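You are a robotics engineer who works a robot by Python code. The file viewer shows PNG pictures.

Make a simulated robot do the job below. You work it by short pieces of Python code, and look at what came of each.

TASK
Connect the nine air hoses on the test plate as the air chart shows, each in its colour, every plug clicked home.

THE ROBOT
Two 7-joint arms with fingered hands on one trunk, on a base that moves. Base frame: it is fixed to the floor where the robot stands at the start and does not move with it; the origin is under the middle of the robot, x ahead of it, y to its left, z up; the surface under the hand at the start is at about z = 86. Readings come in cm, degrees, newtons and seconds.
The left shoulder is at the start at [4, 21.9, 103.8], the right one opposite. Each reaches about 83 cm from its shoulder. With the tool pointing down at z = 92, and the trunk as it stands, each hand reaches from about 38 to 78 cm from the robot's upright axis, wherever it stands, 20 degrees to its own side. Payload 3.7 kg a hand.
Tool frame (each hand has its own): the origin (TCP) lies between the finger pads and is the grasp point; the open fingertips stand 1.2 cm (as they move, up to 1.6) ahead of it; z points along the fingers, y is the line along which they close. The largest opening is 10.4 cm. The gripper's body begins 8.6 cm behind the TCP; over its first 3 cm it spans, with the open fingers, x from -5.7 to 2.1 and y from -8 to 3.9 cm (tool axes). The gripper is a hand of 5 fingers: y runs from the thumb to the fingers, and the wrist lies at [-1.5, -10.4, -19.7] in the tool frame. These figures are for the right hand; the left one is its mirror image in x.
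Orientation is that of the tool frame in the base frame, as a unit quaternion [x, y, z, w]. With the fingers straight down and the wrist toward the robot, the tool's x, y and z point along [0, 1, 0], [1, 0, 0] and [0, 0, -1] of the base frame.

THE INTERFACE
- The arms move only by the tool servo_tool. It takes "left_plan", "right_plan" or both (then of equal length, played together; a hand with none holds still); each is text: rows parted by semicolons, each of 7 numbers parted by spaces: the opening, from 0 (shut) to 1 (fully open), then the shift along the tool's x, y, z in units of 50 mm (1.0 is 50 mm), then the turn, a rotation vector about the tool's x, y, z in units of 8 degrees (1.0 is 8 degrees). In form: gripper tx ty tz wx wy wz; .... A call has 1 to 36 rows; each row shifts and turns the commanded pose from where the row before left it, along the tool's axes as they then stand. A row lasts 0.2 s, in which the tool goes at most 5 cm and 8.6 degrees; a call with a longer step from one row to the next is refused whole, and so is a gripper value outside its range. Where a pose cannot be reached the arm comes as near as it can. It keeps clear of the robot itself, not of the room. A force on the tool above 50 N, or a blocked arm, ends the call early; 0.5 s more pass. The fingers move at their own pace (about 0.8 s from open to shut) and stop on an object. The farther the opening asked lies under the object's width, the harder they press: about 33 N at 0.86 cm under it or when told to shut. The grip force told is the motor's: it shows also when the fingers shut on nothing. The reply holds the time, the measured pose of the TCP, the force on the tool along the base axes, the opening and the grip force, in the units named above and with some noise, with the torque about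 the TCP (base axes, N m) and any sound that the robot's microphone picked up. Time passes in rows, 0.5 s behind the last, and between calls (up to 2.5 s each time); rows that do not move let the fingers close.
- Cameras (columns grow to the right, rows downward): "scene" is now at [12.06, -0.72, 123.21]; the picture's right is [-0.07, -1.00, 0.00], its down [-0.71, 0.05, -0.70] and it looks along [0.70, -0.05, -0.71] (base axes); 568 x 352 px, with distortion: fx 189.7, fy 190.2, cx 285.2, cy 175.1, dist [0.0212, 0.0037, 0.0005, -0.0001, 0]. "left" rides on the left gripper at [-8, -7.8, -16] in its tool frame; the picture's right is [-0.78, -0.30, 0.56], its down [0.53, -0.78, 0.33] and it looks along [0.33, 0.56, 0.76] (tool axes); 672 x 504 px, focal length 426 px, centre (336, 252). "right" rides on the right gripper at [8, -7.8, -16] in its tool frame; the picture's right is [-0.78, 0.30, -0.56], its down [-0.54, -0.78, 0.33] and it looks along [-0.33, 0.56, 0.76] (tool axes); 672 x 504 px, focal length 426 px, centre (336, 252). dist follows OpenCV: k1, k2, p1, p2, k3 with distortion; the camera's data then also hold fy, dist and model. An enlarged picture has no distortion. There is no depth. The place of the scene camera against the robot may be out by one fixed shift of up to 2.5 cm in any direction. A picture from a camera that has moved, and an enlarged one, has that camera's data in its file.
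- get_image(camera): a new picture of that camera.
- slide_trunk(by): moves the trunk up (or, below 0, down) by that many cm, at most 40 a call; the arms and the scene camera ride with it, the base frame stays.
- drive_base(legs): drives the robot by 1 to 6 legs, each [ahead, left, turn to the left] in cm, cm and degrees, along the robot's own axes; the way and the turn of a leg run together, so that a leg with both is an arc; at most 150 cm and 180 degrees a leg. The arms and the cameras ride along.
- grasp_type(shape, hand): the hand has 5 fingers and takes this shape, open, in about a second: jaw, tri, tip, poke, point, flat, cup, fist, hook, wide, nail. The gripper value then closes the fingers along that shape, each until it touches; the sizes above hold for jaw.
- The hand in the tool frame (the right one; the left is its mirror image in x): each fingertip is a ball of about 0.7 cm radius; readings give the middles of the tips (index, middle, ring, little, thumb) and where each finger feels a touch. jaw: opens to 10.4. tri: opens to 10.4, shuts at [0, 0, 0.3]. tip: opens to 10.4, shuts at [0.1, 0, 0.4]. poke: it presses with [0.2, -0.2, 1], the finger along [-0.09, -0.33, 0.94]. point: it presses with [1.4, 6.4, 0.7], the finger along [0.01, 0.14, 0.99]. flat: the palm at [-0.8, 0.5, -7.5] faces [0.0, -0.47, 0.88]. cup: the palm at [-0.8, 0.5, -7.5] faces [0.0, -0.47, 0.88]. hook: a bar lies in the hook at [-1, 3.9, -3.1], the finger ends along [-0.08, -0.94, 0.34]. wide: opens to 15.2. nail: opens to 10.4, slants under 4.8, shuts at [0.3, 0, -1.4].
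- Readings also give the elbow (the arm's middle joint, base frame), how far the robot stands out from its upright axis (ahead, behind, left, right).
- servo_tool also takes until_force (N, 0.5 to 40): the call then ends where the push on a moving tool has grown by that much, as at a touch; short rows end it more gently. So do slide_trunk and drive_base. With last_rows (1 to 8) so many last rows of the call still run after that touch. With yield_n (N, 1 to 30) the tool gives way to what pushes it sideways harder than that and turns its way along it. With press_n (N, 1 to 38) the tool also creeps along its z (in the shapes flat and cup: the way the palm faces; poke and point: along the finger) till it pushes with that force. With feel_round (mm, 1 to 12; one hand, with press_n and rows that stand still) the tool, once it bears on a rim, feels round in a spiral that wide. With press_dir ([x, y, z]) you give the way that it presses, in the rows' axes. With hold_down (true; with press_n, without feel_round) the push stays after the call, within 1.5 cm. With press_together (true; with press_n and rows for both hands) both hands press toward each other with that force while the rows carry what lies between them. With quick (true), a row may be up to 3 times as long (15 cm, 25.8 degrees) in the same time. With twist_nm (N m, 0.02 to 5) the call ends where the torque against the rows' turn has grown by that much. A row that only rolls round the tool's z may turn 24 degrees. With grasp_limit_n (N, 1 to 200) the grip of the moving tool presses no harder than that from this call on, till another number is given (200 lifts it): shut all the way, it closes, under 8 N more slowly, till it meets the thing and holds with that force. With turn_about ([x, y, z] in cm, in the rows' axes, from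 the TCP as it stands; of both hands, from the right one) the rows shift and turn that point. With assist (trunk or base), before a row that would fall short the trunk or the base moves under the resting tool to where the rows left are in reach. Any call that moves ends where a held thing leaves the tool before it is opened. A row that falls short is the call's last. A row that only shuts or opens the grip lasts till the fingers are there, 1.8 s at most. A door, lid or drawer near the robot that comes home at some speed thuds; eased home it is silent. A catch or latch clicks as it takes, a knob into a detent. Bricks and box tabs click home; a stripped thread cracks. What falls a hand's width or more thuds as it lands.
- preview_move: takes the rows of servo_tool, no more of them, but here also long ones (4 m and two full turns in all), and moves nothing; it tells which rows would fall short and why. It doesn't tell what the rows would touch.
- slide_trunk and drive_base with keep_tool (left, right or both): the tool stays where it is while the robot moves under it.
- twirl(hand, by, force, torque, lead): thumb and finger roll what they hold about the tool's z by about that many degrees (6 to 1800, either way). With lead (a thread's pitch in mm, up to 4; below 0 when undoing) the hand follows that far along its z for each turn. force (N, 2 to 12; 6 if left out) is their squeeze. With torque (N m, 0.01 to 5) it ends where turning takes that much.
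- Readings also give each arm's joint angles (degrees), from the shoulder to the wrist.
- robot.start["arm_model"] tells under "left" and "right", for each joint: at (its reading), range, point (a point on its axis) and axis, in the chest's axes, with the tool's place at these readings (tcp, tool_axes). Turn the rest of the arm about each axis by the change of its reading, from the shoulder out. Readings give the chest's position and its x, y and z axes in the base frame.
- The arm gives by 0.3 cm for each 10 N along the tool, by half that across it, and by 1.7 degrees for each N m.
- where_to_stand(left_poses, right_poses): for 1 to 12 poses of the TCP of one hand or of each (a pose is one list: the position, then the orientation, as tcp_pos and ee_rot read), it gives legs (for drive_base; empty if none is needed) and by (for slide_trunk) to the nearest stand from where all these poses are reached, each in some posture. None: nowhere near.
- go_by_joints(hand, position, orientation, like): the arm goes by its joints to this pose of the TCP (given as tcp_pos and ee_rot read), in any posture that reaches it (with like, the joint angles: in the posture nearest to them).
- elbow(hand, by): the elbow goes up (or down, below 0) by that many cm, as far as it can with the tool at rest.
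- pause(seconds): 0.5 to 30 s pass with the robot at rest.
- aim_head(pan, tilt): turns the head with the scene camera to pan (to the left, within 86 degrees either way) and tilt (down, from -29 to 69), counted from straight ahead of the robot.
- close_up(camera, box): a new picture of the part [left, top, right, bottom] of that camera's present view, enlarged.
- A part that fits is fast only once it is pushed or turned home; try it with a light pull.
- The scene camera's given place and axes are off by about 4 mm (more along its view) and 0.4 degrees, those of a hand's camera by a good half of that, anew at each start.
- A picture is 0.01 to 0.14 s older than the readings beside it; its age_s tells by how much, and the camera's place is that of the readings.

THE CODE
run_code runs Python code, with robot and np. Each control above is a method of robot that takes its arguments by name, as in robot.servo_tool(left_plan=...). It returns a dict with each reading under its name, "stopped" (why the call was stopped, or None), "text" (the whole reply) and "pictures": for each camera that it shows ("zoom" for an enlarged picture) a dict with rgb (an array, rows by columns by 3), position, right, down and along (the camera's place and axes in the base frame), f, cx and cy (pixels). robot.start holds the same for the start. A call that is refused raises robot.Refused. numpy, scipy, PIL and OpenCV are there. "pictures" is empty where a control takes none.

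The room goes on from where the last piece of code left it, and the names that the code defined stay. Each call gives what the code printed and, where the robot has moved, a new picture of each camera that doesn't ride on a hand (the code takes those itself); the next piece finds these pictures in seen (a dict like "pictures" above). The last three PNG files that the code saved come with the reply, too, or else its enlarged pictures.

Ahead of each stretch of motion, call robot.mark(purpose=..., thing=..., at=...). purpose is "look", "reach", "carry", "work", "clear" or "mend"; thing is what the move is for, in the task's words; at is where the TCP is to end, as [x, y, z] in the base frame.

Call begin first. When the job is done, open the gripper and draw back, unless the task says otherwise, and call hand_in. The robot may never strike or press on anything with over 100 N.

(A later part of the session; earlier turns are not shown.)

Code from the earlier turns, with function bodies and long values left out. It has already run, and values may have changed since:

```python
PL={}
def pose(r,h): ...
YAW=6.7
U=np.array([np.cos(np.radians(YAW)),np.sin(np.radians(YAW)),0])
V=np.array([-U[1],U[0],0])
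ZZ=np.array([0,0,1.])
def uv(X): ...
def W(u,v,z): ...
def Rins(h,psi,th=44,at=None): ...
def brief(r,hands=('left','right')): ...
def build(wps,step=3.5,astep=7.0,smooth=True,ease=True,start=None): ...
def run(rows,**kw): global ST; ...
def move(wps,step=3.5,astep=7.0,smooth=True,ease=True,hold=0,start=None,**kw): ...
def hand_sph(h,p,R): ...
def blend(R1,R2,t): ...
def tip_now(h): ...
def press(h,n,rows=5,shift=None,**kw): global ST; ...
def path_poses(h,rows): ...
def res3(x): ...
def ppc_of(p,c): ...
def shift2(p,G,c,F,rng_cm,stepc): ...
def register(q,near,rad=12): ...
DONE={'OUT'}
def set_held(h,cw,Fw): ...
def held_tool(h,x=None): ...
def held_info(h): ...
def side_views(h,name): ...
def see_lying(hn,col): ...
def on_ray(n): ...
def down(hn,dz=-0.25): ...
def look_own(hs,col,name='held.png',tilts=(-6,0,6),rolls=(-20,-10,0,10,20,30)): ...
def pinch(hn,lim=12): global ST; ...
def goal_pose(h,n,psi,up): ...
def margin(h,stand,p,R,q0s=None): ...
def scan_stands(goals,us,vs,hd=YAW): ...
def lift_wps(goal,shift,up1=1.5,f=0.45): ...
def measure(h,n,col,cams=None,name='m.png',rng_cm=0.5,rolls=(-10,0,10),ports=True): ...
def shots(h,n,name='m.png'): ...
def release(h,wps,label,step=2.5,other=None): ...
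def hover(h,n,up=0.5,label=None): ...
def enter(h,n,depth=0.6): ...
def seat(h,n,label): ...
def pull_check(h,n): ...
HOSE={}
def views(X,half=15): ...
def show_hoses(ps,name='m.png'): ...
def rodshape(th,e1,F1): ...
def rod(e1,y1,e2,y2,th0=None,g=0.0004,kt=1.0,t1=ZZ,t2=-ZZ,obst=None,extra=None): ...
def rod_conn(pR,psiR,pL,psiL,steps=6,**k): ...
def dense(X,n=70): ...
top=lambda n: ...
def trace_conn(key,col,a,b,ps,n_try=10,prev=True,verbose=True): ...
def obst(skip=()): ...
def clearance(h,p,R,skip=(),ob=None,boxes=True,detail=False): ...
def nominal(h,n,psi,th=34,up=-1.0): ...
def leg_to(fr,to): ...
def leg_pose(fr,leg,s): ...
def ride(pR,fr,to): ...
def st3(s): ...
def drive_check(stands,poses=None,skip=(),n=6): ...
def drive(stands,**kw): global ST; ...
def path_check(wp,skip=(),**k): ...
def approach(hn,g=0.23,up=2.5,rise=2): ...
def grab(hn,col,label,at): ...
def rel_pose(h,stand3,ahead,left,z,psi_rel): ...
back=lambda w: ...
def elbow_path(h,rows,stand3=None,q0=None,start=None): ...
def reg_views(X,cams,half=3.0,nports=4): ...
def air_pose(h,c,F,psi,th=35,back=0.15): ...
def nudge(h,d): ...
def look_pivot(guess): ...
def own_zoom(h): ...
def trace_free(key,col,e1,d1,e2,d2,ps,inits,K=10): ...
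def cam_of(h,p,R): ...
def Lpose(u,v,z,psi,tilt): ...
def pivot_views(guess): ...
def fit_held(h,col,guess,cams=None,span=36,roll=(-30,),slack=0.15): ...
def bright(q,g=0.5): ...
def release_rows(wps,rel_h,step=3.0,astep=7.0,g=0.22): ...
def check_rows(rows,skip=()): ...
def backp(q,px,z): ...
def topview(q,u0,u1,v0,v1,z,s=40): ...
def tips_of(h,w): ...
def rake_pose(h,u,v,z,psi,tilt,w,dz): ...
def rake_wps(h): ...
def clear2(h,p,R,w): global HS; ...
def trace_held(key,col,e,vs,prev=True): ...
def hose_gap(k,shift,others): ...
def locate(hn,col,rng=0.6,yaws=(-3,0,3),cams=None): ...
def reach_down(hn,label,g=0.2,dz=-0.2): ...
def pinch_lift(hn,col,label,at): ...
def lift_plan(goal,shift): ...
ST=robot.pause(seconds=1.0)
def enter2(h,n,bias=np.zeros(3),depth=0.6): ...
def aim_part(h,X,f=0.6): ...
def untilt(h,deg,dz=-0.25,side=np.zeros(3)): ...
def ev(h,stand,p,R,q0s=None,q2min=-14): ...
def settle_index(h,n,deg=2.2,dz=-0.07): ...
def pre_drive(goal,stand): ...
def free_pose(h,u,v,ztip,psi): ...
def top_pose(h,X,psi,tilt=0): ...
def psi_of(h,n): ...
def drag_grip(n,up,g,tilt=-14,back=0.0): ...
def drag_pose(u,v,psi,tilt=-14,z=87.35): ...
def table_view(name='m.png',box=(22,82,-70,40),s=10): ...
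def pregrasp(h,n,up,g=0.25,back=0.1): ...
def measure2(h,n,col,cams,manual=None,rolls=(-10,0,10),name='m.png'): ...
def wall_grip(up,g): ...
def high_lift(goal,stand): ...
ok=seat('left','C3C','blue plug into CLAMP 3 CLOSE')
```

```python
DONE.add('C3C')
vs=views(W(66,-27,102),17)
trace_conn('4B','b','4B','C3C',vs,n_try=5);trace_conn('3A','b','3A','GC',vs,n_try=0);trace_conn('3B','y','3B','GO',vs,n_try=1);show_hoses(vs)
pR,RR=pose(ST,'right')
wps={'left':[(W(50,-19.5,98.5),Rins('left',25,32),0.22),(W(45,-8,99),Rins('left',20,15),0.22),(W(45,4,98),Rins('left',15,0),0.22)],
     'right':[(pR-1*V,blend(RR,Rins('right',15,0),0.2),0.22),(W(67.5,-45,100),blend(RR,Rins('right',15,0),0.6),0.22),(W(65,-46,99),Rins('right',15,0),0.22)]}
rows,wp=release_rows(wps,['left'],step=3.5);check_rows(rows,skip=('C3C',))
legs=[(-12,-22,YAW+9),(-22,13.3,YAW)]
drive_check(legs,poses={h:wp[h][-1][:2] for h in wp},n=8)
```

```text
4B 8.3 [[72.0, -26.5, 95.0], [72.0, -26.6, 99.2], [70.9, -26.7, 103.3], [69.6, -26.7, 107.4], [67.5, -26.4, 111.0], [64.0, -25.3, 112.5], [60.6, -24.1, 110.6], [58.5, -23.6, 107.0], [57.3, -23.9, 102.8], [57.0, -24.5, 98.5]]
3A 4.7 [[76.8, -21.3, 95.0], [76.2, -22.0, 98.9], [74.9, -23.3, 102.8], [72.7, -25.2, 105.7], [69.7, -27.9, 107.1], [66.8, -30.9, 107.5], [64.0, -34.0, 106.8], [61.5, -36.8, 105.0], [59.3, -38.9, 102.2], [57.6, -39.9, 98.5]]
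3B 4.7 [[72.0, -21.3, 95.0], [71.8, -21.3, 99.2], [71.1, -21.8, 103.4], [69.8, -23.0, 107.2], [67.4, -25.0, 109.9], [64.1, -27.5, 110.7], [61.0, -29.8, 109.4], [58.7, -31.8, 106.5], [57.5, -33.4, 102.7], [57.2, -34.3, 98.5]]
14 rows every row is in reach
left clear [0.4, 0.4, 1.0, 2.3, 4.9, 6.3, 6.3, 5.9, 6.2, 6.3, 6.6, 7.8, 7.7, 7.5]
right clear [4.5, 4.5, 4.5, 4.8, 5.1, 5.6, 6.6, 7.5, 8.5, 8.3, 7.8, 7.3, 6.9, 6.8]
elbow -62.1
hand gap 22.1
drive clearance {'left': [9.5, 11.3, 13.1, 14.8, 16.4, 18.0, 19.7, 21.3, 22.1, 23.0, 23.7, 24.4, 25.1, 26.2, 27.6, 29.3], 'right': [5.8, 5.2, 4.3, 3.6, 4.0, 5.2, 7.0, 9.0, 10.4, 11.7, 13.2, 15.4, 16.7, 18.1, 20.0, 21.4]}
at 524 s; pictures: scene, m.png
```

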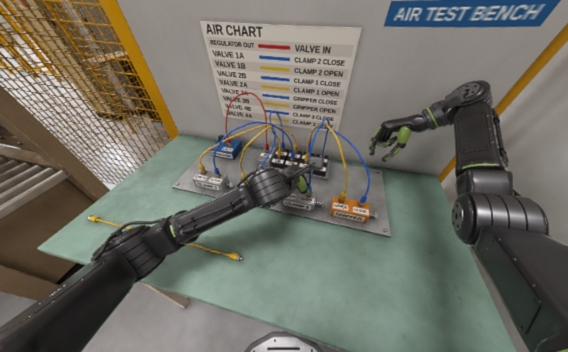

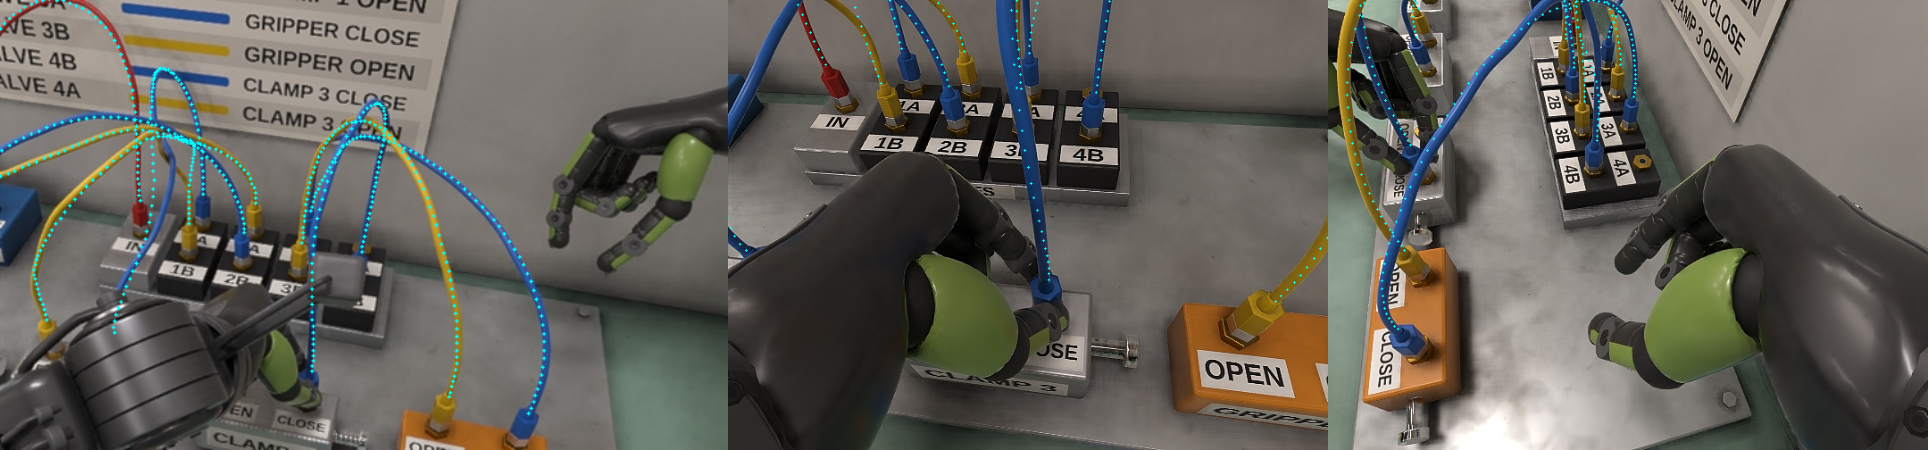

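```python
robot.mark(purpose='clear',thing='blue plug in CLAMP 3 CLOSE',at=wp['left'][-1][0].round(1).tolist())
run(rows)
robot.mark(purpose='reach',thing='yellow hose for VALVE 4A - CLAMP 3 OPEN',at=PL['y3R'][0].round(1).tolist())
if not ST['stopped']:
    drive(legs);hn={'left':'y3L','right':'y3R'};locate(hn,'y',rng=0.8)
```

```text
t 527.9 stopped: None | base [9.55, -29.02, 21.8] chest z 117.94
  left uvz [45.06  4.07 97.56] F [0.7, 0.2, 0.2] T [0.01, 0.03, 0.02] w 2.29 gf 0.1 q [58, 58, -54, 124, 50, -86, 57]
  right uvz [ 65.09 -46.07  99.  ] F [-0.6, -0.7, -0.5] T [-0.02, 0.02, -0.02] w 2.38 gf 0.0 q [39, 33, -8, 107, 34, -102, 16]
  >> left joints allow a turn about the tool's z of: [220.0, -110.0]
  >> right joints allow a turn about the tool's z of: [40.0, -170.0]
  >> stops so far: 1
t 532.0 stopped: None | base [-23.57, 10.46, 6.4] chest z 117.87
  left uvz [24.61 35.74 97.56] F [0.3, -0.4, -0.1] T [-0.06, 0.0, -0.01] w 2.29 gf 0.1 q [58, 58, -54, 125, 49, -86, 57]
  right uvz [ 30.68 -17.76  98.94] F [-0.3, 0.5, 0.4] T [0.01, 0.0, 0.01] w 2.38 gf 0.0 q [39, 33, -8, 107, 34, -102, 16]
  >> stops so far: 1
  base uv [-22.19  13.14   0.  ]
left y3L 2 was [35.11 36.18 86.68] now [35.15 36.21 86.69] [-0.02  1.    0.  ] 0.61
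right y3R 2 was [35.13 -9.65 86.68] now [35.16 -9.64 86.69] [ 0.01 -1.    0.  ] 0.71
at 532 s; pictures: scene, m.png
```

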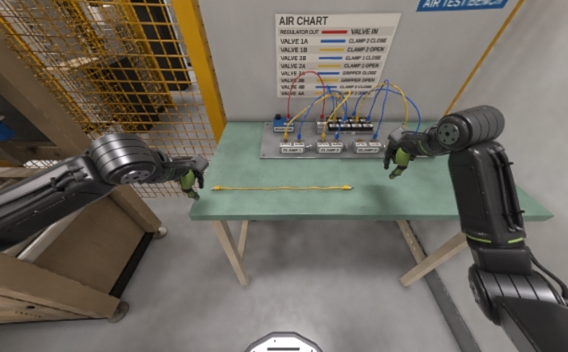

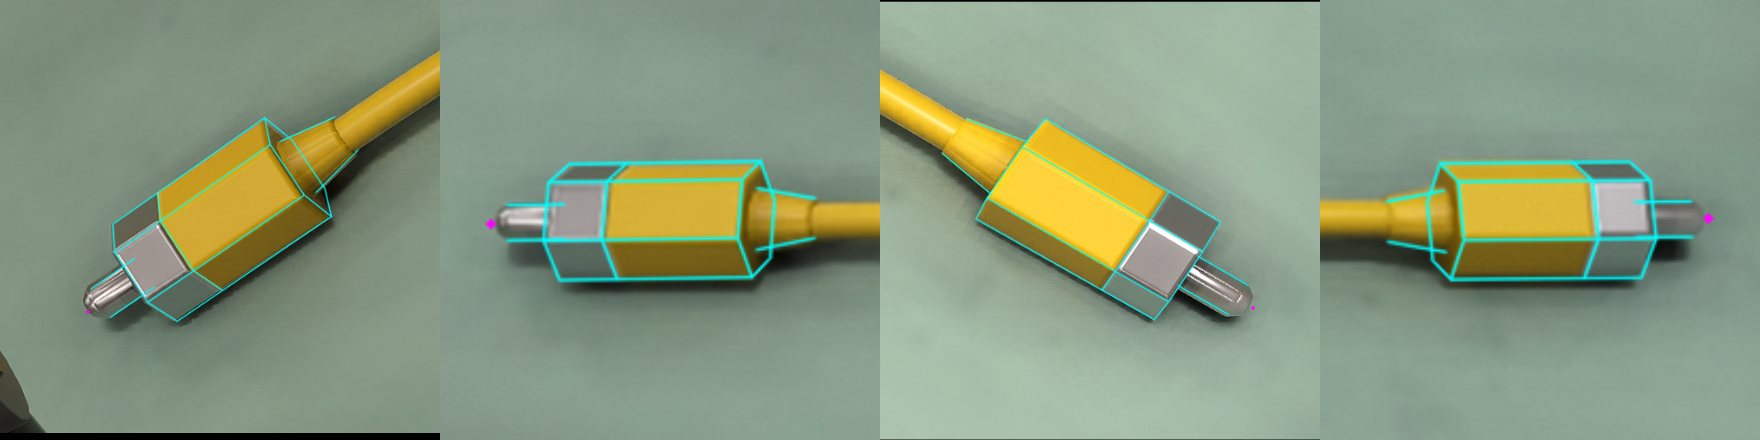

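```python
print(uv(np.array(ST['right_elbow'])),uv(np.array(ST['left_elbow'])))
wp={}
for h,n in hn.items():
    p,R=pose(ST,h);a=pregrasp(h,n,1.6,g=0.19)
    wp[h]=[(p*0.35+0.65*a[0]+1.0*ZZ,blend(R,a[1],0.7),0.19),a,pregrasp(h,n,-0.2,g=0.19)]
rows=build(wp,step=1.6,astep=7)
for h in rows: e,qq=elbow_path(h,rows[h]);print(h,e[[0,len(e)//2,-1]].round(1).tolist(),qq.round())
check_rows(rows)
```

```text
[ -0.03 -26.32  98.29] [ -1.74  60.93 109.41]
left [[-0.3, 60.0, 109.0], [8.3, 49.8, 107.5], [9.7, 45.0, 105.5]] [  66.   22.  -89.   82.    9. -102.   44.]
right [[0.5, -25.8, 98.4], [4.1, -20.1, 98.0], [4.6, -16.3, 96.9]] [ 45.  16. -59.  83. -19. -99.  23.]
12 rows every row is in reach
left clear [28.0, 26.5, 25.0, 23.4, 21.9, 20.4, 19.0, 17.6, 16.1, 14.7, 14.3, 14.1]
right clear [20.8, 19.9, 19.0, 18.1, 17.1, 16.0, 15.0, 14.0, 13.1, 12.3, 12.0, 12.0]
elbow -25.8
hand gap 3.4
at 532 s; pictures: scene
```

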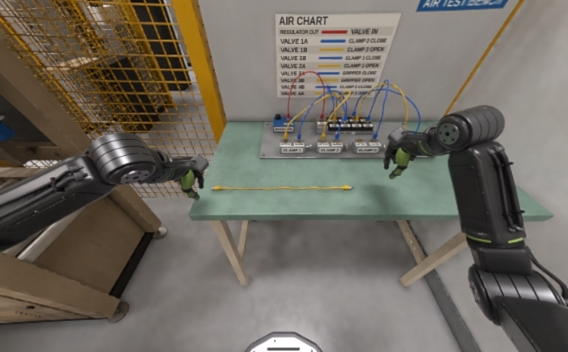

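```python
reach_down(hn,'both plugs of the last yellow hose',g=0.19)
```

```text
t 535.0 stopped: None | base [-23.57, 10.47, 6.4] chest z 118.02
  left uvz [35.19 35.53 86.9 ] F [-0.6, 0.1, 5.2] T [0.02, 0.05, 0.03] w 1.9 gf 0.1 q [65, 22, -88, 82, 9, -102, 44]
  right uvz [35.12 -9.31 87.01] F [0.1, 0.8, 3.9] T [-0.03, 0.07, -0.03] w 1.88 gf 0.0 q [45, 16, -57, 83, -20, -99, 22]
  >> left_touch: [[-0.3, 1.84, 1.35], -, -, -, [-0.24, -2.17, 1.16]]
  >> right_touch: [[0.29, 1.92, 1.31], -, -, -, [0.05, -2.01, 1.25]]
  >> left joints allow a turn about the tool's z of: [110.0, -70.0]
  >> right joints allow a turn about the tool's z of: [80.0, -120.0]
  >> stops so far: 1
left err [ 0.01 -0.3   0.2 ] [[36.81, 35.9, 86.78], [33.45, 35.85, 86.87]]
right err [-0.05 -0.05  0.31] [[36.83, -9.6, 86.8], [33.41, -9.71, 86.92]]
at 535 s; pictures: scene, m.png
```

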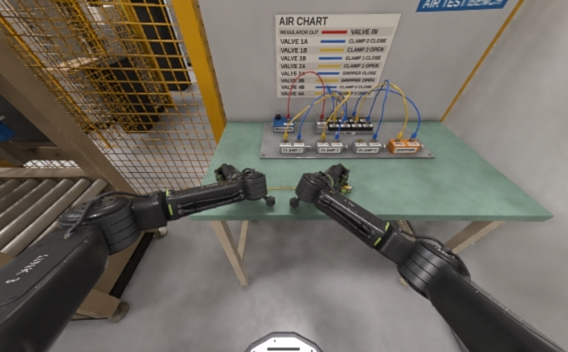

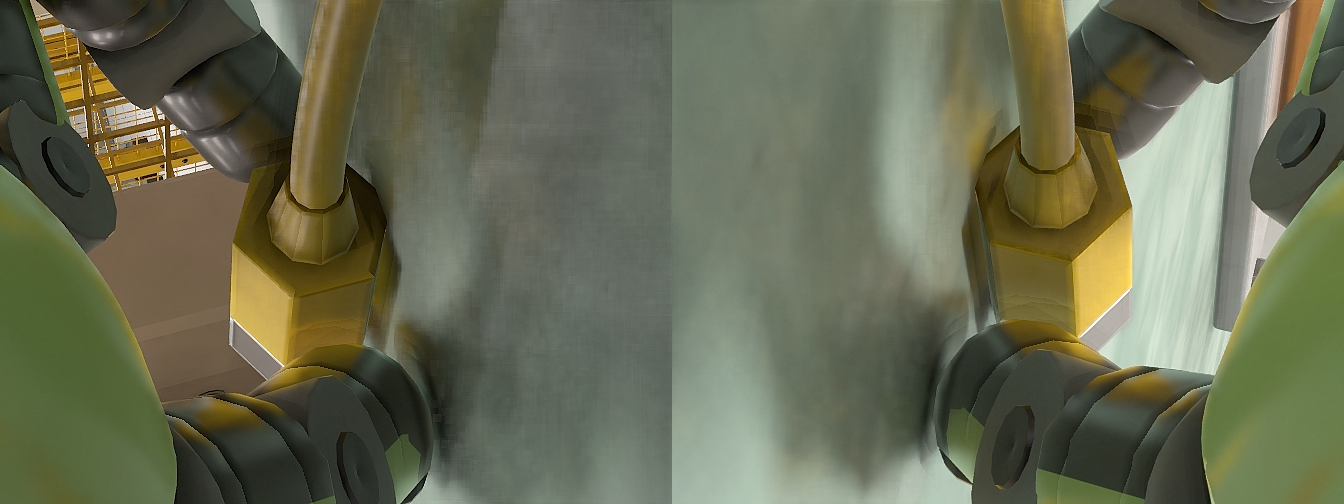

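```python
pinch_lift(hn,'y','yellow hose to VALVE 4A and CLAMP 3 OPEN',nominal('right','4A',2,38,1.5)[0])
for psi in (-4,0,3):
    g=goal_pose('right','4A',psi,-1.2);S,r_=hand_sph('right',*g)
    print('4A',psi,clearance('right',*g,skip=('4A',),detail=True),'umax',(S@U+r_).max().round(1),clearance('right',g[0]+4*ZZ-2*V,g[1],skip=('4A',),detail=True))
print([(psi,clearance('left',*goal_pose('left','C3O',psi,-1.2),skip=('C3O',),detail=True)) for psi in (30,40,50)])
```

```text
t 536.3 stopped: None | base [-23.56, 10.47, 6.4] chest z 118.03
  left uvz [35.27 35.74 87.26] F [0.9, 1.7, 11.6] T [0.14, -0.18, 0.01] w 0.6 gf 11.8 q [66, 22, -88, 82, 8, -102, 44]
  right uvz [35.13 -9.34 87.02] F [0.1, 0.5, 2.6] T [0.0, -0.03, 0.01] w 0.86 gf 11.7 q [45, 16, -57, 83, -20, -99, 22]
  >> left_touch: [[-0.38, 1.11, 0.89], -, -, -, [-0.18, -0.84, 0.45]]
  >> right_touch: [[0.13, 0.87, 0.46], -, -, -, [-0.06, -0.84, 0.43]]
  >> left joints allow a turn about the tool's z of: [110.0, -70.0]
  >> right joints allow a turn about the tool's z of: [80.0, -120.0]
  >> stops so far: 1
left [[-0.47, 1.18, 0.57], [-0.06, -1.31, 0.37]]
right [[0.07, 1.11, 0.41], [-0.23, -1.39, 0.28]]
t 537.6 stopped: None | base [-23.57, 10.46, 6.4] chest z 117.99
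  left uvz [35.13 35.4  88.83] F [-0.8, 0.3, 0.1] T [-0.02, 0.0, 0.0] w 0.72 gf 5.5 q [67, 22, -87, 85, 10, -104, 42]
  right uvz [35.21 -9.15 89.08] F [0.3, -0.4, 0.4] T [-0.03, 0.02, 0.01] w 0.77 gf 4.9 q [46, 16, -56, 86, -19, -102, 20]
  >> left_touch: [[-0.01, 0.59, 0.36], -, -, -, [-0.2, -0.9, 0.4]]
  >> right_touch: [[0.06, 0.67, 0.36], -, -, -, [0.1, -0.81, 0.49]]
  >> left joints allow a turn about the tool's z of: [110.0, -30.0]
  >> right joints allow a turn about the tool's z of: [80.0, -120.0]
  >> stops so far: 1
   err left [-0.15 -0.04 -0.63] 
   err right [ 0.09 -0.11 -0.14] 
left theta 36 side -3 | n-off plug 0.38 tips [0.34 0.24] | along 0.29 y 0.12 roll -12 [4.1]
right theta 38 side 1 | n-off plug 0.33 tips [0.31 0.17] | along 0.10 y 0.11 roll 8 [4.7]
4A -4 0.5 hose 3A s74 umax 81.4 1.6 wall s7
4A 0 0.9 plug 4B s19 umax 81.6 1.4 wall s7
4A 3 1.0 block s0 umax 81.7 1.3 wall s7
[(30, '1.1 block s16'), (40, '1.1 block s16'), (50, '1.1 block s16')]
at 538 s; pictures: scene, held.png
```

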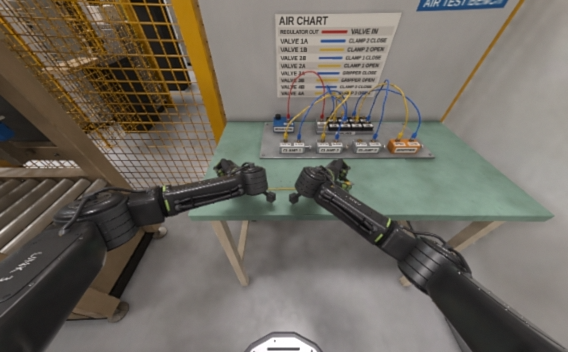

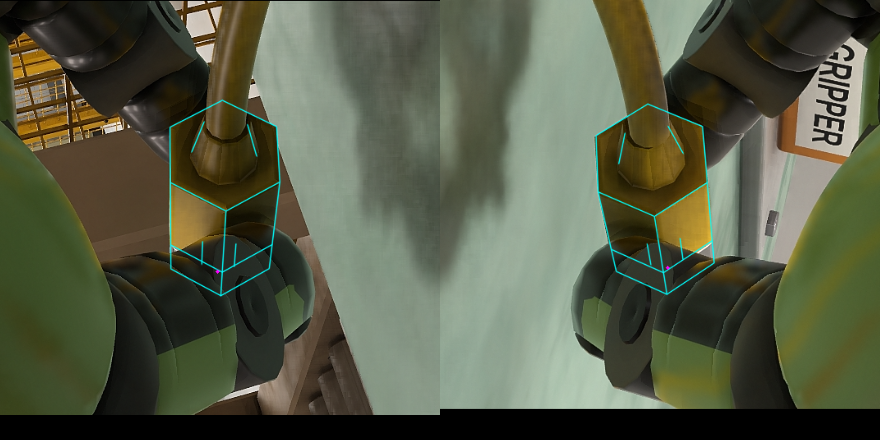

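```python
stand=(6,-30,YAW+15)
goal={'right':free_pose('right',73.5,-31,115.5,2),'left':free_pose('left',50.5,-17,108,32)}
wp=high_lift(goal,stand)
rows=build(wp,step=2.8,astep=6);e,qq=elbow_path('right',rows['right']);print(e[-1].round(1),qq.round())
# forearm on the way down to 4A
s3=(*W(stand[0],stand[1],0)[:2],stand[2]);gR=goal_pose('right','4A',1,-1)
r2=build({'right':[(gR[0]+10*ZZ-3.5*V,gR[1],0),(*gR,0)]},start={'right':goal['right']})['right']
e2,q2=elbow_path('right',r2,stand3=s3,q0=qq,start=goal['right']);print(e2[-1].round(1),q2.round())
def forearm_gap(el_uvz,p,R):
    A_=W(*el_uvz);B_=p+R@np.array([-1.5,-10.4,-19.7]);P_=A_+(B_-A_)*np.linspace(0,1,30)[:,None]
    return {k:round(np.linalg.norm(P_[:,None]-HOSE[k][0][None],axis=2).min()-4.5,1) for k in ('3A','3B')}
print(forearm_gap(e2[-1],*gR))
```

```text
right [[35.2, -8.8, 91.1], [37.6, -8.1, 113.8], [42.5, -5.9, 118.2]]
left [[35.2, 35.0, 90.8], [31.4, 28.4, 107.5], [23.9, 14.3, 110.9]]
chords [np.float64(43.8), np.float64(40.1), np.float64(32.3), np.float64(28.4)]
19 rows every row is in reach
right clear [12.7, 13.3, 13.9, 14.4, 14.8, 15.3, 15.0, 14.8, 14.3, 13.8, 13.6, 13.6, 14.0, 14.4, 14.6, 14.6, 14.7, 14.9, 14.9]
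left clear [15.1, 16.0, 16.8, 17.6, 18.5, 19.5, 20.3, 21.1, 22.1, 23.2, 24.4, 25.8, 27.2, 28.7, 29.9, 31.0, 32.2, 33.1, 33.5]
elbow -17.7
hand gap 2.8
drive clearance {'right': [12.8, 11.2, 10.1, 8.6, 6.8, 5.5, 4.5, 4.7, 6.2, 4.6], 'left': [30.9, 28.2, 25.2, 21.8, 18.4, 15.3, 12.4, 9.9, 8.0, 6.9]}
[ 12.2 -13.9 109.5] [  71.    9.    3.   76.   28. -102.   34.]
[ 39.9 -45.8  97.7] [ 46.   4.   2.  68.  25. -70.  25.]
{'3A': np.float64(-0.4), '3B': np.float64(4.5)}
at 538 s; pictures: scene
```

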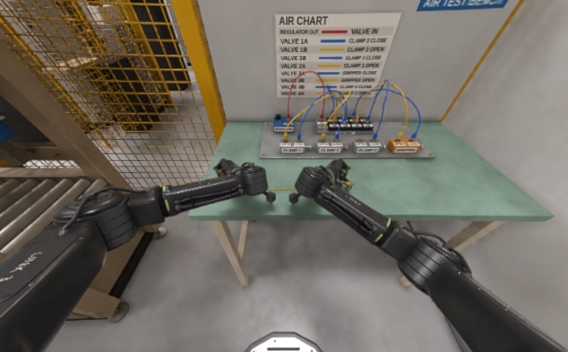

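```python
import inspect
robot.mark(purpose='carry',thing='yellow hose to VALVE 4A and CLAMP 3 OPEN',at=wp['right'][-1][0].round(1).tolist())
move(wp,step=2.8,astep=6)
look_own(['left','right'],'y',rolls=(-10,0,10))
```

```text
t 542.5 stopped: None | base [-23.57, 10.47, 6.4] chest z 118.04
  right uvz [ 42.22  -5.62 118.12] F [-0.4, 0.4, -0.4] T [0.07, 0.0, 0.0] w 1.0 gf 5.4 q [70, 14, -4, 78, 35, -99, 40]
  left uvz [ 23.97  14.28 110.83] F [-0.1, -0.6, 0.4] T [-0.02, -0.01, 0.0] w 0.74 gf 5.4 q [65, 22, -46, 128, 38, -105, 98]
  >> left_touch: [[0.15, 0.67, 0.31], -, -, -, [-0.12, -0.81, 0.44]]
  >> right_touch: [[0.01, 0.75, 0.39], -, -, -, [0.05, -0.96, 0.45]]
  >> left joints allow a turn about the tool's z of: [260.0, -70.0]
  >> right joints allow a turn about the tool's z of: [80.0, -90.0]
  >> stops so far: 1
   err right [-0.26  0.31 -0.09] deg 0.2
   err left [ 0.06  0.02 -0.02] deg 0.5
left theta 38 side -0 | n-off plug 0.32 tips [0.35 0.08] | along 0.26 y -0.01 roll -10 [5.9]
right theta 39 side 4 | n-off plug 0.32 tips [0.31 0.01] | along 0.13 y 0.23 roll 4 [5.4]
at 542 s; pictures: scene, held.png
```

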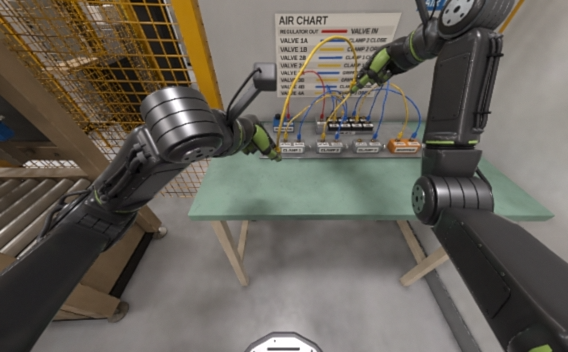

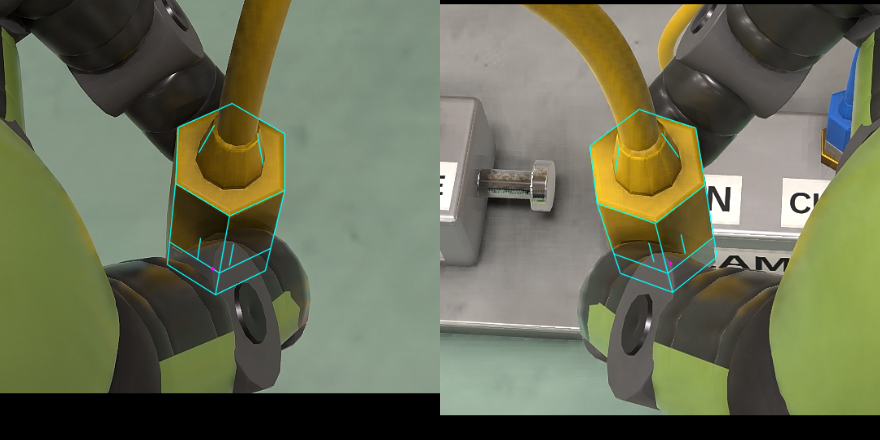

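```python
robot.mark(purpose='carry',thing='yellow hose to VALVE 4A',at=goal['right'][0].round(1).tolist())
drive([stand])
print({k:(uv(np.array(v)) if 'elbow' in k and not isinstance(v,str) else None) for k,v in ST.items() if 'elbow' in k})
for h in ('left','right'): print(h,uv(tip_now(h)[0]))
```

```text
t 545.9 stopped: None | base [9.57, -28.62, 21.7] chest z 117.94
  left uvz [ 50.46 -16.85 110.87] F [0.3, -0.3, 0.0] T [0.02, 0.01, -0.04] w 0.74 gf 5.7 q [65, 22, -46, 128, 38, -105, 98]
  right uvz [ 73.37 -31.36 118.02] F [0.9, -0.1, -0.5] T [0.0, -0.02, 0.01] w 0.9 gf 5.6 q [70, 14, -4, 78, 35, -99, 40]
  >> left_touch: [[-0.03, 0.71, 0.36], -, -, -, [-0.13, -0.74, 0.45]]
  >> right_touch: [[0.03, 0.68, 0.35], -, -, -, [-0.04, -1.0, 0.39]]
  >> stops so far: 1
  base uv [  6.17 -29.54   0.  ]
{'left_elbow': array([ 28.4 ,   9.89, 106.51]), 'right_elbow': array([ 46.42, -49.27, 109.21])}
left [ 50.67 -16.97 107.98]
right [ 73.71 -31.08 115.29]
at 546 s; pictures: scene
```

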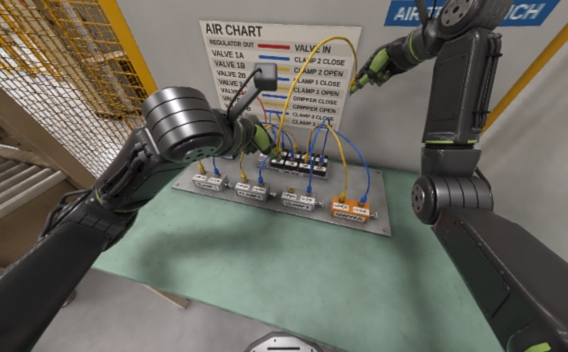

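```python
gR=goal_pose('right','4A',1,0.8)
gL=free_pose('left',52,-18,98,35)
pR,RR=pose(ST,'right');pL,RL=pose(ST,'left')
wp={'right':[(gR[0]+11*ZZ-3.5*V,blend(RR,gR[1],0.8),0),(gR[0]+3.5*ZZ-2*V,gR[1],0),(gR[0],gR[1],0)],
    'left':[(pL+(gL[0]-pL)*0.55,blend(RL,gL[1],0.55),0),(pL+(gL[0]-pL)*0.88,gL[1],0),(gL[0],gL[1],0)]}
rows=build(wp,step=2.2,astep=5)
check_rows(rows,skip=('4A',))
el,q=elbow_path('right',rows['right']);PP=list(path_poses('right',rows['right']))
for e,(p,R) in zip(el,PP): print(e.round(1),uv(p),forearm_gap(e,p,R))
print(q.round(0))
for dz in (0,3,6,9): print(dz,forearm_gap(el[-1]+np.array([-dz*0.1,-dz*1.2,dz]),*PP[-1]))
print(list(HOSE.keys()))
```

```text
13 rows every row is in reach
right clear [4.4, 3.8, 3.3, 2.7, 2.2, 1.7, 1.4, 1.4, 1.4, 1.4, 1.4, 1.4, 1.2]
left clear [6.4, 5.9, 5.5, 5.3, 5.1, 5.0, 4.9, 4.9, 4.9, 4.9, 4.9, 4.9, 4.9]
elbow -49.4
hand gap 22.1
[ 46.4 -49.4 108.8] [ 73.67 -31.27 116.93] {'3A': np.float64(12.9), '3B': np.float64(15.3)}
[ 46.  -49.4 107.7] [ 74.2  -31.09 114.95] {'3A': np.float64(12.2), '3B': np.float64(14.7)}
[ 45.7 -49.4 106.6] [ 74.73 -30.92 112.96] {'3A': np.float64(11.6), '3B': np.float64(14.1)}
[ 45.3 -49.4 105.7] [ 75.27 -30.74 110.98] {'3A': np.float64(10.8), '3B': np.float64(13.4)}
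[ 44.9 -49.4 104.8] [ 75.8  -30.57 109.  ] {'3A': np.float64(9.9), '3B': np.float64(12.7)}
[ 44.5 -49.3 104. ] [ 76.28 -30.37 107.01] {'3A': np.float64(9.0), '3B': np.float64(11.9)}
[ 44.1 -49.2 103.1] [ 76.53 -30.07 105.01] {'3A': np.float64(8.0), '3B': np.float64(11.1)}
[ 43.5 -49.1 102.1] [ 76.57 -29.68 102.99] {'3A': np.float64(6.8), '3B': np.float64(10.2)}
[ 42.9 -49.  101.2] [ 76.57 -29.27 100.97] {'3A': np.float64(5.6), '3B': np.float64(9.3)}
[ 42.4 -48.8 100.3] [ 76.57 -28.76  99.  ] {'3A': np.float64(4.4), '3B': np.float64(8.4)}
[ 41.9 -48.4  99.6] [ 76.57 -27.92  97.14] {'3A': np.float64(2.9), '3B': np.float64(7.2)}
[ 41.6 -48.   99.2] [ 76.57 -27.17  95.79] {'3A': np.float64(1.8), '3B': np.float64(6.3)}
[ 41.4 -47.8  99. ] [ 76.57 -26.82  95.16] {'3A': np.float64(1.2), '3B': np.float64(5.8)}
[ 49.   9.  -5.  68.  31. -73.  32.]
0 {'3A': np.float64(1.2), '3B': np.float64(5.8)}
3 {'3A': np.float64(2.4), '3B': np.float64(7.0)}
6 {'3A': np.float64(3.2), '3B': np.float64(7.7)}
9 {'3A': np.float64(3.5), '3B': np.float64(8.0)}
['red', '1B', '1A', '2B', '2A', '3B', '3A', '4B']
at 546 s; pictures: scene
```

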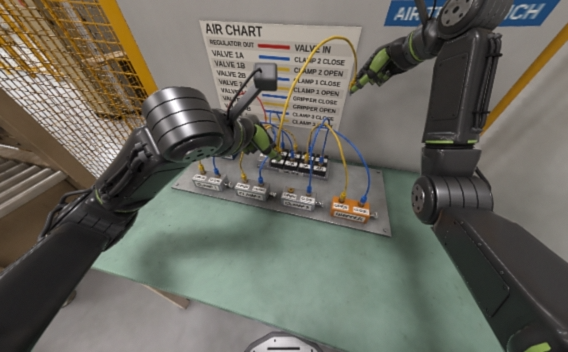

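```python
robot.mark(purpose='carry',thing='yellow plug to VALVE 4A',at=gR[0].round(1).tolist())
ST=robot.elbow(hand='right',by=4);brief(ST,['right']);print(uv(np.array(ST['right_elbow'])))
rows=build(wp,step=2.2,astep=5)
el,q=elbow_path('right',rows['right']);PP=list(path_poses('right',rows['right']))
print(el[-1],forearm_gap(el[-1],*PP[-1]),el[:,1].min())
if el[:,1].min()>-72:
    move(wp,step=2.2,astep=5)
    print(uv(np.array(ST['right_elbow'])))
    measure('right','4A','y');
```

```text
t 547.3 stopped: None | base [9.58, -28.63, 21.7] chest z 117.95
  right uvz [ 73.32 -31.35 118.06] F [0.8, -0.3, -0.5] T [-0.01, -0.02, -0.02] w 0.76 gf 4.8 q [77, 32, -32, 78, 59, -84, 54]
  >> left_touch: [[0.05, 0.65, 0.39], -, -, -, [-0.04, -0.79, 0.43]]
  >> right_touch: [[0.0, 0.68, 0.34], -, -, -, [0.05, -0.8, 0.55]]
  >> stops so far: 1
[ 46.27 -58.44 113.62]
[ 43.38 -55.57 103.01] {'3A': np.float64(3.2), '3B': np.float64(7.9)} -58.13336816439612
t 550.3 stopped: None | base [9.57, -28.62, 21.7] chest z 117.97
  right uvz [ 76.6  -26.84  95.17] F [0.3, 0.2, -1.0] T [0.02, -0.01, 0.0] w 0.69 gf 5.5 q [56, 25, -36, 68, 52, -59, 48]
  left uvz [ 51.68 -17.66 100.82] F [-0.9, 0.2, 0.2] T [-0.01, 0.01, 0.04] w 0.74 gf 5.4 q [51, 25, -54, 126, 23, -93, 102]
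  >> left_touch: [[0.04, 0.71, 0.43], -, -, -, [0.01, -0.81, 0.39]]
  >> right_touch: [[0.06, 0.82, 0.41], -, -, -, [0.04, -0.77, 0.53]]
  >> left joints allow a turn about the tool's z of: [80.0, -70.0]
  >> right joints allow a turn about the tool's z of: [70.0, -60.0]
  >> stops so far: 1
   err right [ 0.04 -0.03  0.01] deg 0.2
   err left [-0.14  0.07 -0.06] deg 0.4
[ 43.07 -55.56 103.02]
right ['right:0 0.00', 'scene:1 0.11', 'left:2 0.07'] [5.2, 2.0, 5.8] theta 38 side 3 | n-off plug 0.38 tips [0.38 0.21] | along 0.10 y 0.27 roll 9 | axis [-0.03  0.01 -1.  ] tip-port [0.01 0.06 0.83]
at 550 s; pictures: scene, m.png
```

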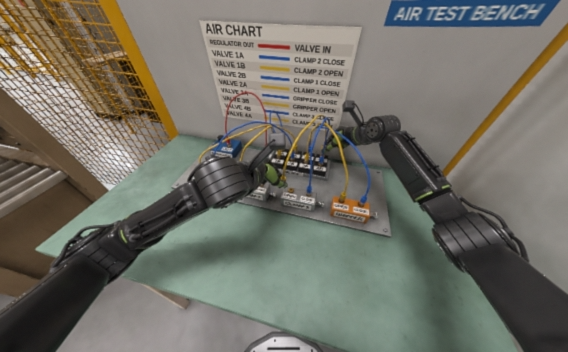

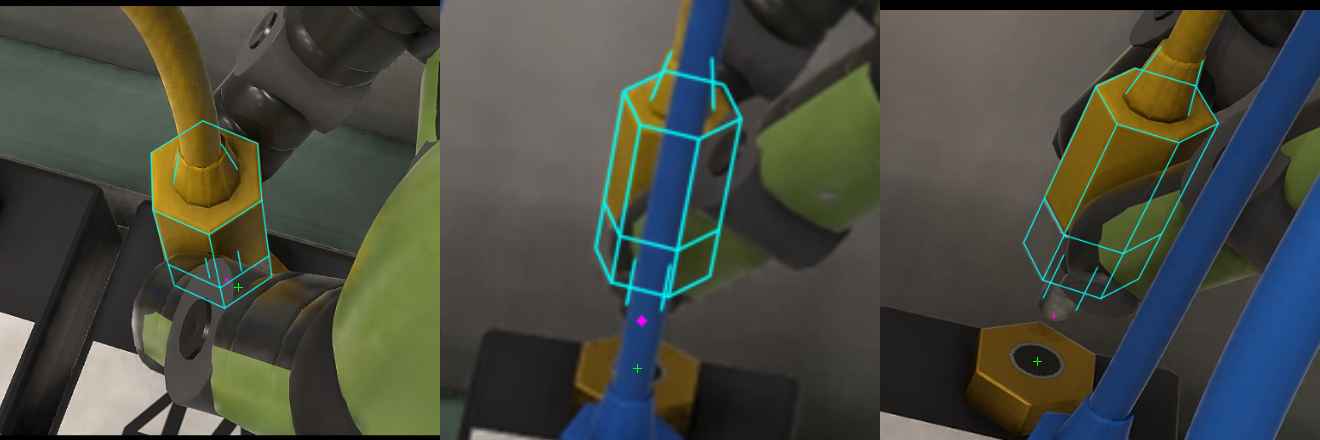

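```python
ok=seat('right','4A','yellow plug into VALVE 4A');print(ok)
if ok: DONE.add('4A')
shots('right','4A')
```

```text
t 551.1 stopped: None | base [9.57, -28.62, 21.7] chest z 117.97
  right uvz [ 76.4  -26.67  94.56] F [-0.3, 1.3, 0.2] T [0.01, -0.01, 0.01] w 0.68 gf 5.2 q [55, 26, -37, 69, 51, -58, 49]
  >> left_touch: [[-0.04, 0.68, 0.35], -, -, -, [-0.03, -0.8, 0.34]]
  >> right_touch: [[-0.01, 0.8, 0.34], -, -, -, [0.08, -0.79, 0.47]]
  >> right joints allow a turn about the tool's z of: [70.0, -70.0]
  >> stops so far: 1
   err right [-0.12  0.21 -0.08] deg 0.2
   tip-port [-0.13  0.21  0.22]
t 552.7 stopped: None | base [9.58, -28.62, 21.7] chest z 117.97
  right uvz [ 76.46 -26.93  93.81] F [0.4, 0.6, 1.1] T [-0.03, -0.03, -0.03] w 0.75 gf 6.3 q [54, 26, -37, 68, 51, -57, 48]
  >> left_touch: [[-0.01, 0.72, 0.43], -, -, -, [-0.01, -0.82, 0.45]]
  >> right_touch: [[-0.09, 0.86, 0.41], -, -, -, [0.08, -0.62, 0.44]]
  >> right joints allow a turn about the tool's z of: [70.0, -60.0]
  >> stops so far: 1
   err right [-0.02 -0.12  0.07] deg 0.2
   tip-port [-0.06 -0.05 -0.53]
t 554.8 stopped: None | base [9.57, -28.62, 21.7] chest z 117.98
  right uvz [ 76.66 -26.91  92.79] F [-0.1, -1.1, 17.8] T [0.02, -0.03, -0.01] w 0.87 gf 22.0 q [53, 25, -36, 67, 51, -54, 46]
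  >> left_touch: [[0.07, 0.64, 0.34], -, -, -, [-0.09, -0.77, 0.38]]
  >> right_touch: [[0.09, 0.79, 0.33], -, -, -, [0.16, -0.8, 0.24]]
  >> right joints allow a turn about the tool's z of: [70.0, -60.0]
  >> heard: snap
  >> stops so far: 1
   moved [ 0.2   0.03 -1.02]
   tip-port [ 0.18  0.   -1.54]
t 555.9 stopped: None | base [9.58, -28.62, 21.8] chest z 117.96
  right uvz [ 76.69 -26.75  93.12] F [3.9, 2.6, -3.2] T [-0.02, 0.02, -0.04] w 0.85 gf 22.1 q [54, 25, -36, 68, 50, -56, 47]
  >> left_touch: [[0.0, 0.71, 0.42], -, -, -, [0.0, -0.82, 0.43]]
  >> right_touch: [[0.05, 0.68, 0.32], -, -, -, [0.15, -0.61, 0.38]]
  >> right joints allow a turn about the tool's z of: [70.0, -60.0]
  >> stops so far: 1
   pull 3.2 N, rose 0.33
True
at 556 s; pictures: scene, m.png
```

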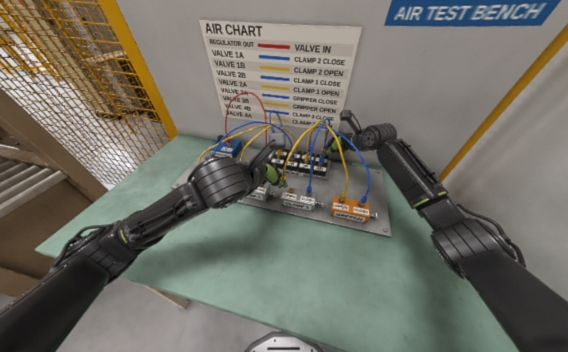

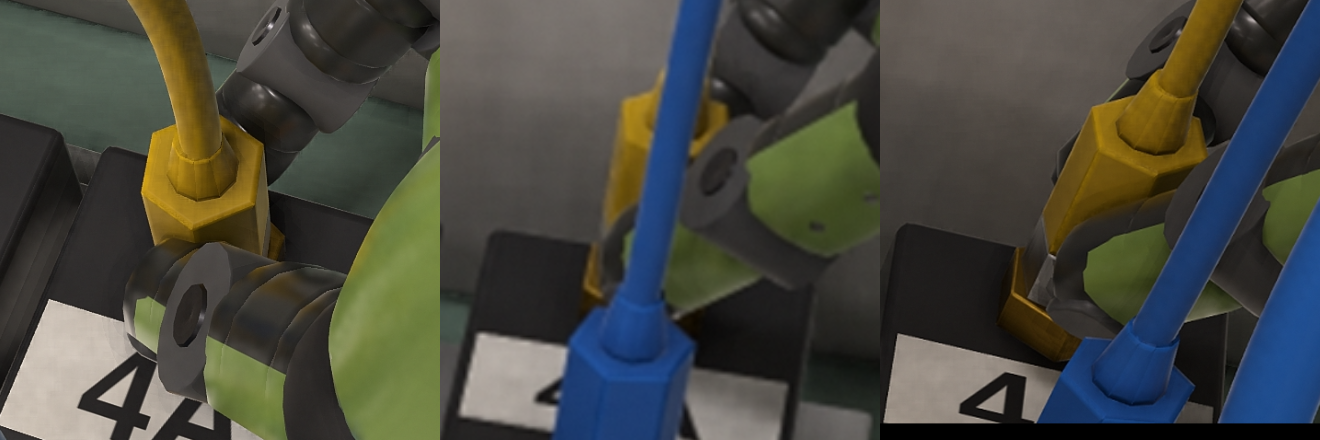

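```python
look_own(['left'],'y',rolls=(-20,-10,0,10))
gL=goal_pose('left','C3O',40,0.8)
pR,RR=pose(ST,'right');pL,RL=pose(ST,'left')
Rp=Rins('right',58,30)
wps={'right':[(W(75,-34,99),blend(RR,Rp,0.3),0.22),(W(69,-43,101),Rp,0.22)],
     'left':[(gL[0]+3.2*ZZ-1.5*U,blend(RL,gL[1],0.85),0),(gL[0],gL[1],0)]}
rows,wp=release_rows(wps,['right'],step=2.4,astep=6)
check_rows(rows,skip=('4A','C3O'))
el,q=elbow_path('right',rows['right']);PP=list(path_poses('right',rows['right']))
print([min(forearm_gap(e,p,R).values()) for e,(p,R) in zip(el,PP)], el[-1])
print(uv(gL[0]),[clearance('left',*gL,skip=('C3O',),detail=True)])
for psi in (25,30,35,40,45,50):
    g=goal_pose('left','C3O',psi,-1.0);print(psi,clearance('left',*g,skip=('C3O',),detail=True))
```

```text
left theta 40 side 1 | n-off plug 0.19 tips [0.36 0.09] | along 0.28 y 0.05 roll -12 [4.6]
15 rows every row is in reach
right clear [0.6, 0.6, 1.1, 1.2, 1.5, 1.8, 1.9, 2.0, 2.3, 2.6, 2.9, 3.3, 3.8, 4.3, 4.5]
left clear [4.9, 4.9, 4.8, 4.7, 4.4, 3.9, 3.6, 3.4, 3.2, 3.0, 2.8, 2.7, 2.5, 2.4, 2.3]
elbow -60.7
hand gap 20.7
[np.float64(1.8), np.float64(1.8), np.float64(2.8), np.float64(4.8), np.float64(7.3), np.float64(9.8), np.float64(11.9), np.float64(13.3), np.float64(14.5), np.float64(15.5), np.float64(16.5), np.float64(17.3), np.float64(18.0), np.float64(18.4), np.float64(18.6)] [ 44.78 -60.51 110.  ]
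[ 57.02 -18.98  95.31] ['2.3 hose 1A s39']
25 0.5 hose 1A s51
30 1.1 hose 1A s51
35 1.3 block s0
40 1.3 block s0
45 1.3 block s0
50 1.3 block s0
at 556 s; pictures: scene, held.png
```

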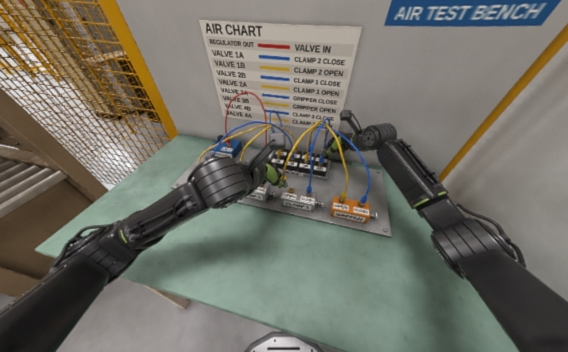

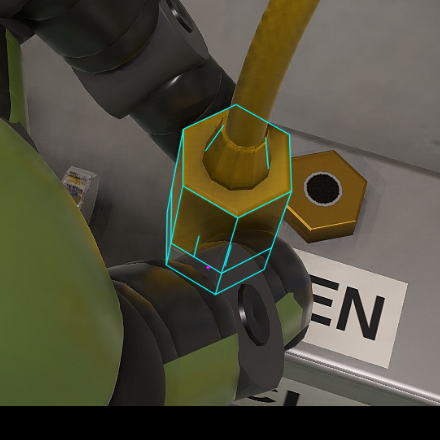

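```python
robot.mark(purpose='carry',thing='yellow plug to CLAMP 3 OPEN (right hand lets go)',at=gL[0].round(1).tolist())
run(rows)
measure('left','C3O','y',rolls=(-20,-10,0));
```

```text
t 560.0 stopped: None | base [9.57, -28.62, 21.7] chest z 118.04
  right uvz [ 68.9  -42.96 100.9 ] F [0.2, -0.9, -0.4] T [0.0, 0.02, 0.03] w 2.33 gf 0.0 q [68, 36, -29, 48, 89, -97, -28]
  left uvz [ 56.94 -19.    95.31] F [0.0, 0.2, -0.9] T [0.02, 0.02, 0.0] w 0.75 gf 5.4 q [47, 20, -57, 113, 14, -84, 104]
  >> left_touch: [[0.04, 0.72, 0.4], -, -, -, [-0.02, -0.83, 0.44]]
  >> left joints allow a turn about the tool's z of: [360.0, -90.0]
  >> right joints allow a turn about the tool's z of: [140.0, -20.0]
  >> stops so far: 1
left ['left:0 0.00', 'scene:0 0.00', 'right:1 0.23'] [4.4, 3.2, 6.7] theta 40 side 1 | n-off plug 0.20 tips [0.37 0.09] | along 0.13 y -0.05 roll -11 | axis [-0.01  0.   -1.  ] tip-port [-0.15 -0.09  0.95]
at 560 s; pictures: scene, m.png
```

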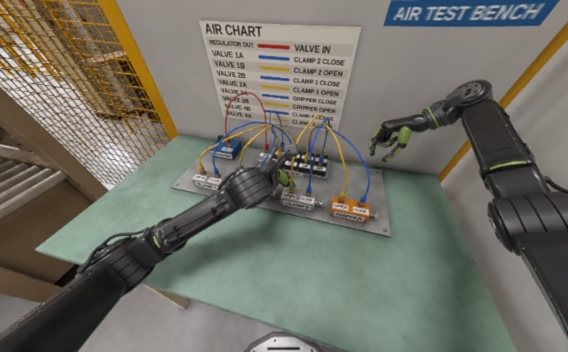

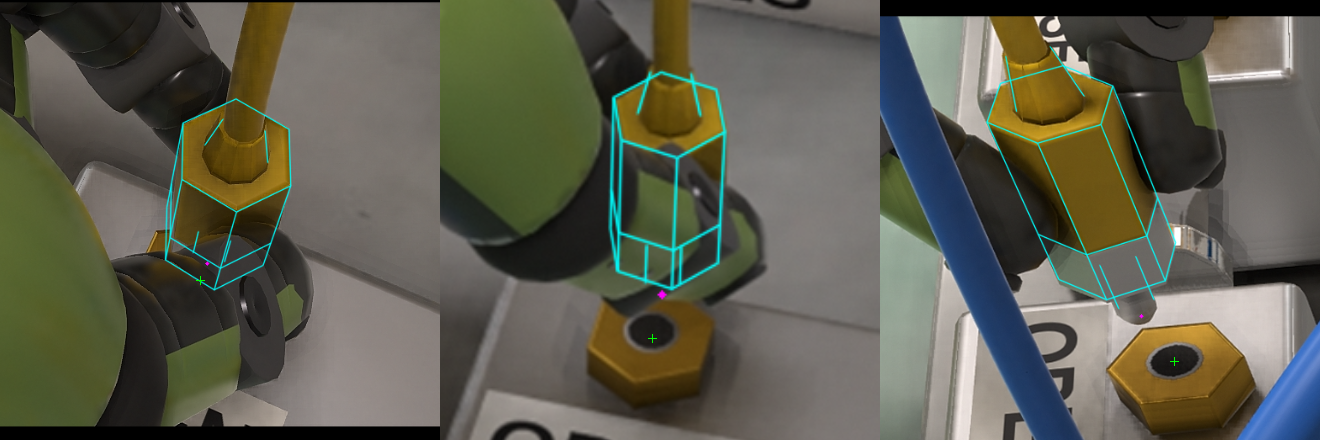

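```python
ok=seat('left','C3O','yellow plug into CLAMP 3 OPEN');print(ok)
if ok: DONE.add('C3O')
shots('left','C3O')
```

```text
t 560.7 stopped: None | base [9.57, -28.62, 21.7] chest z 118.06
  left uvz [ 56.96 -19.06  94.59] F [-0.3, 0.4, -0.1] T [0.0, 0.04, 0.0] w 0.75 gf 5.4 q [46, 20, -58, 112, 13, -82, 105]
  >> left_touch: [[0.02, 0.68, 0.47], -, -, -, [-0.01, -0.83, 0.31]]
  >> left joints allow a turn about the tool's z of: [360.0, -90.0]
  >> stops so far: 1
   err left [-0.12 -0.14 -0.07] deg 0.4
   tip-port [-0.13 -0.16  0.23]
t 561.8 stopped: None | base [9.57, -28.62, 21.7] chest z 118.06
  left uvz [ 57.1  -18.84  93.95] F [0.4, 0.2, 2.1] T [0.02, -0.01, 0.01] w 0.74 gf 8.8 q [46, 20, -58, 112, 12, -81, 105]
  >> left_touch: [[-0.01, 0.67, 0.39], -, -, -, [-0.02, -0.81, 0.38]]
  >> left joints allow a turn about the tool's z of: [360.0, -90.0]
  >> stops so far: 1
   err left [0.06 0.12 0.19] deg 0.3
   tip-port [ 0.03  0.08 -0.41]
t 563.9 stopped: None | base [9.57, -28.62, 21.7] chest z 118.08
  left uvz [ 57.08 -18.71  93.33] F [-2.0, 1.5, 18.4] T [-0.04, -0.04, -0.02] w 0.62 gf 22.0 q [44, 21, -58, 111, 11, -78, 105]
  >> left_touch: [[-0.14, 0.69, 0.39], -, -, -, [-0.21, -0.69, 0.35]]
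  >> left joints allow a turn about the tool's z of: [360.0, -90.0]
  >> stops so far: 1
   moved [-0.02  0.13 -0.62]
   tip-port [ 0.05  0.21 -1.03]
NO SNAP
False
at 564 s; pictures: scene, m.png
```

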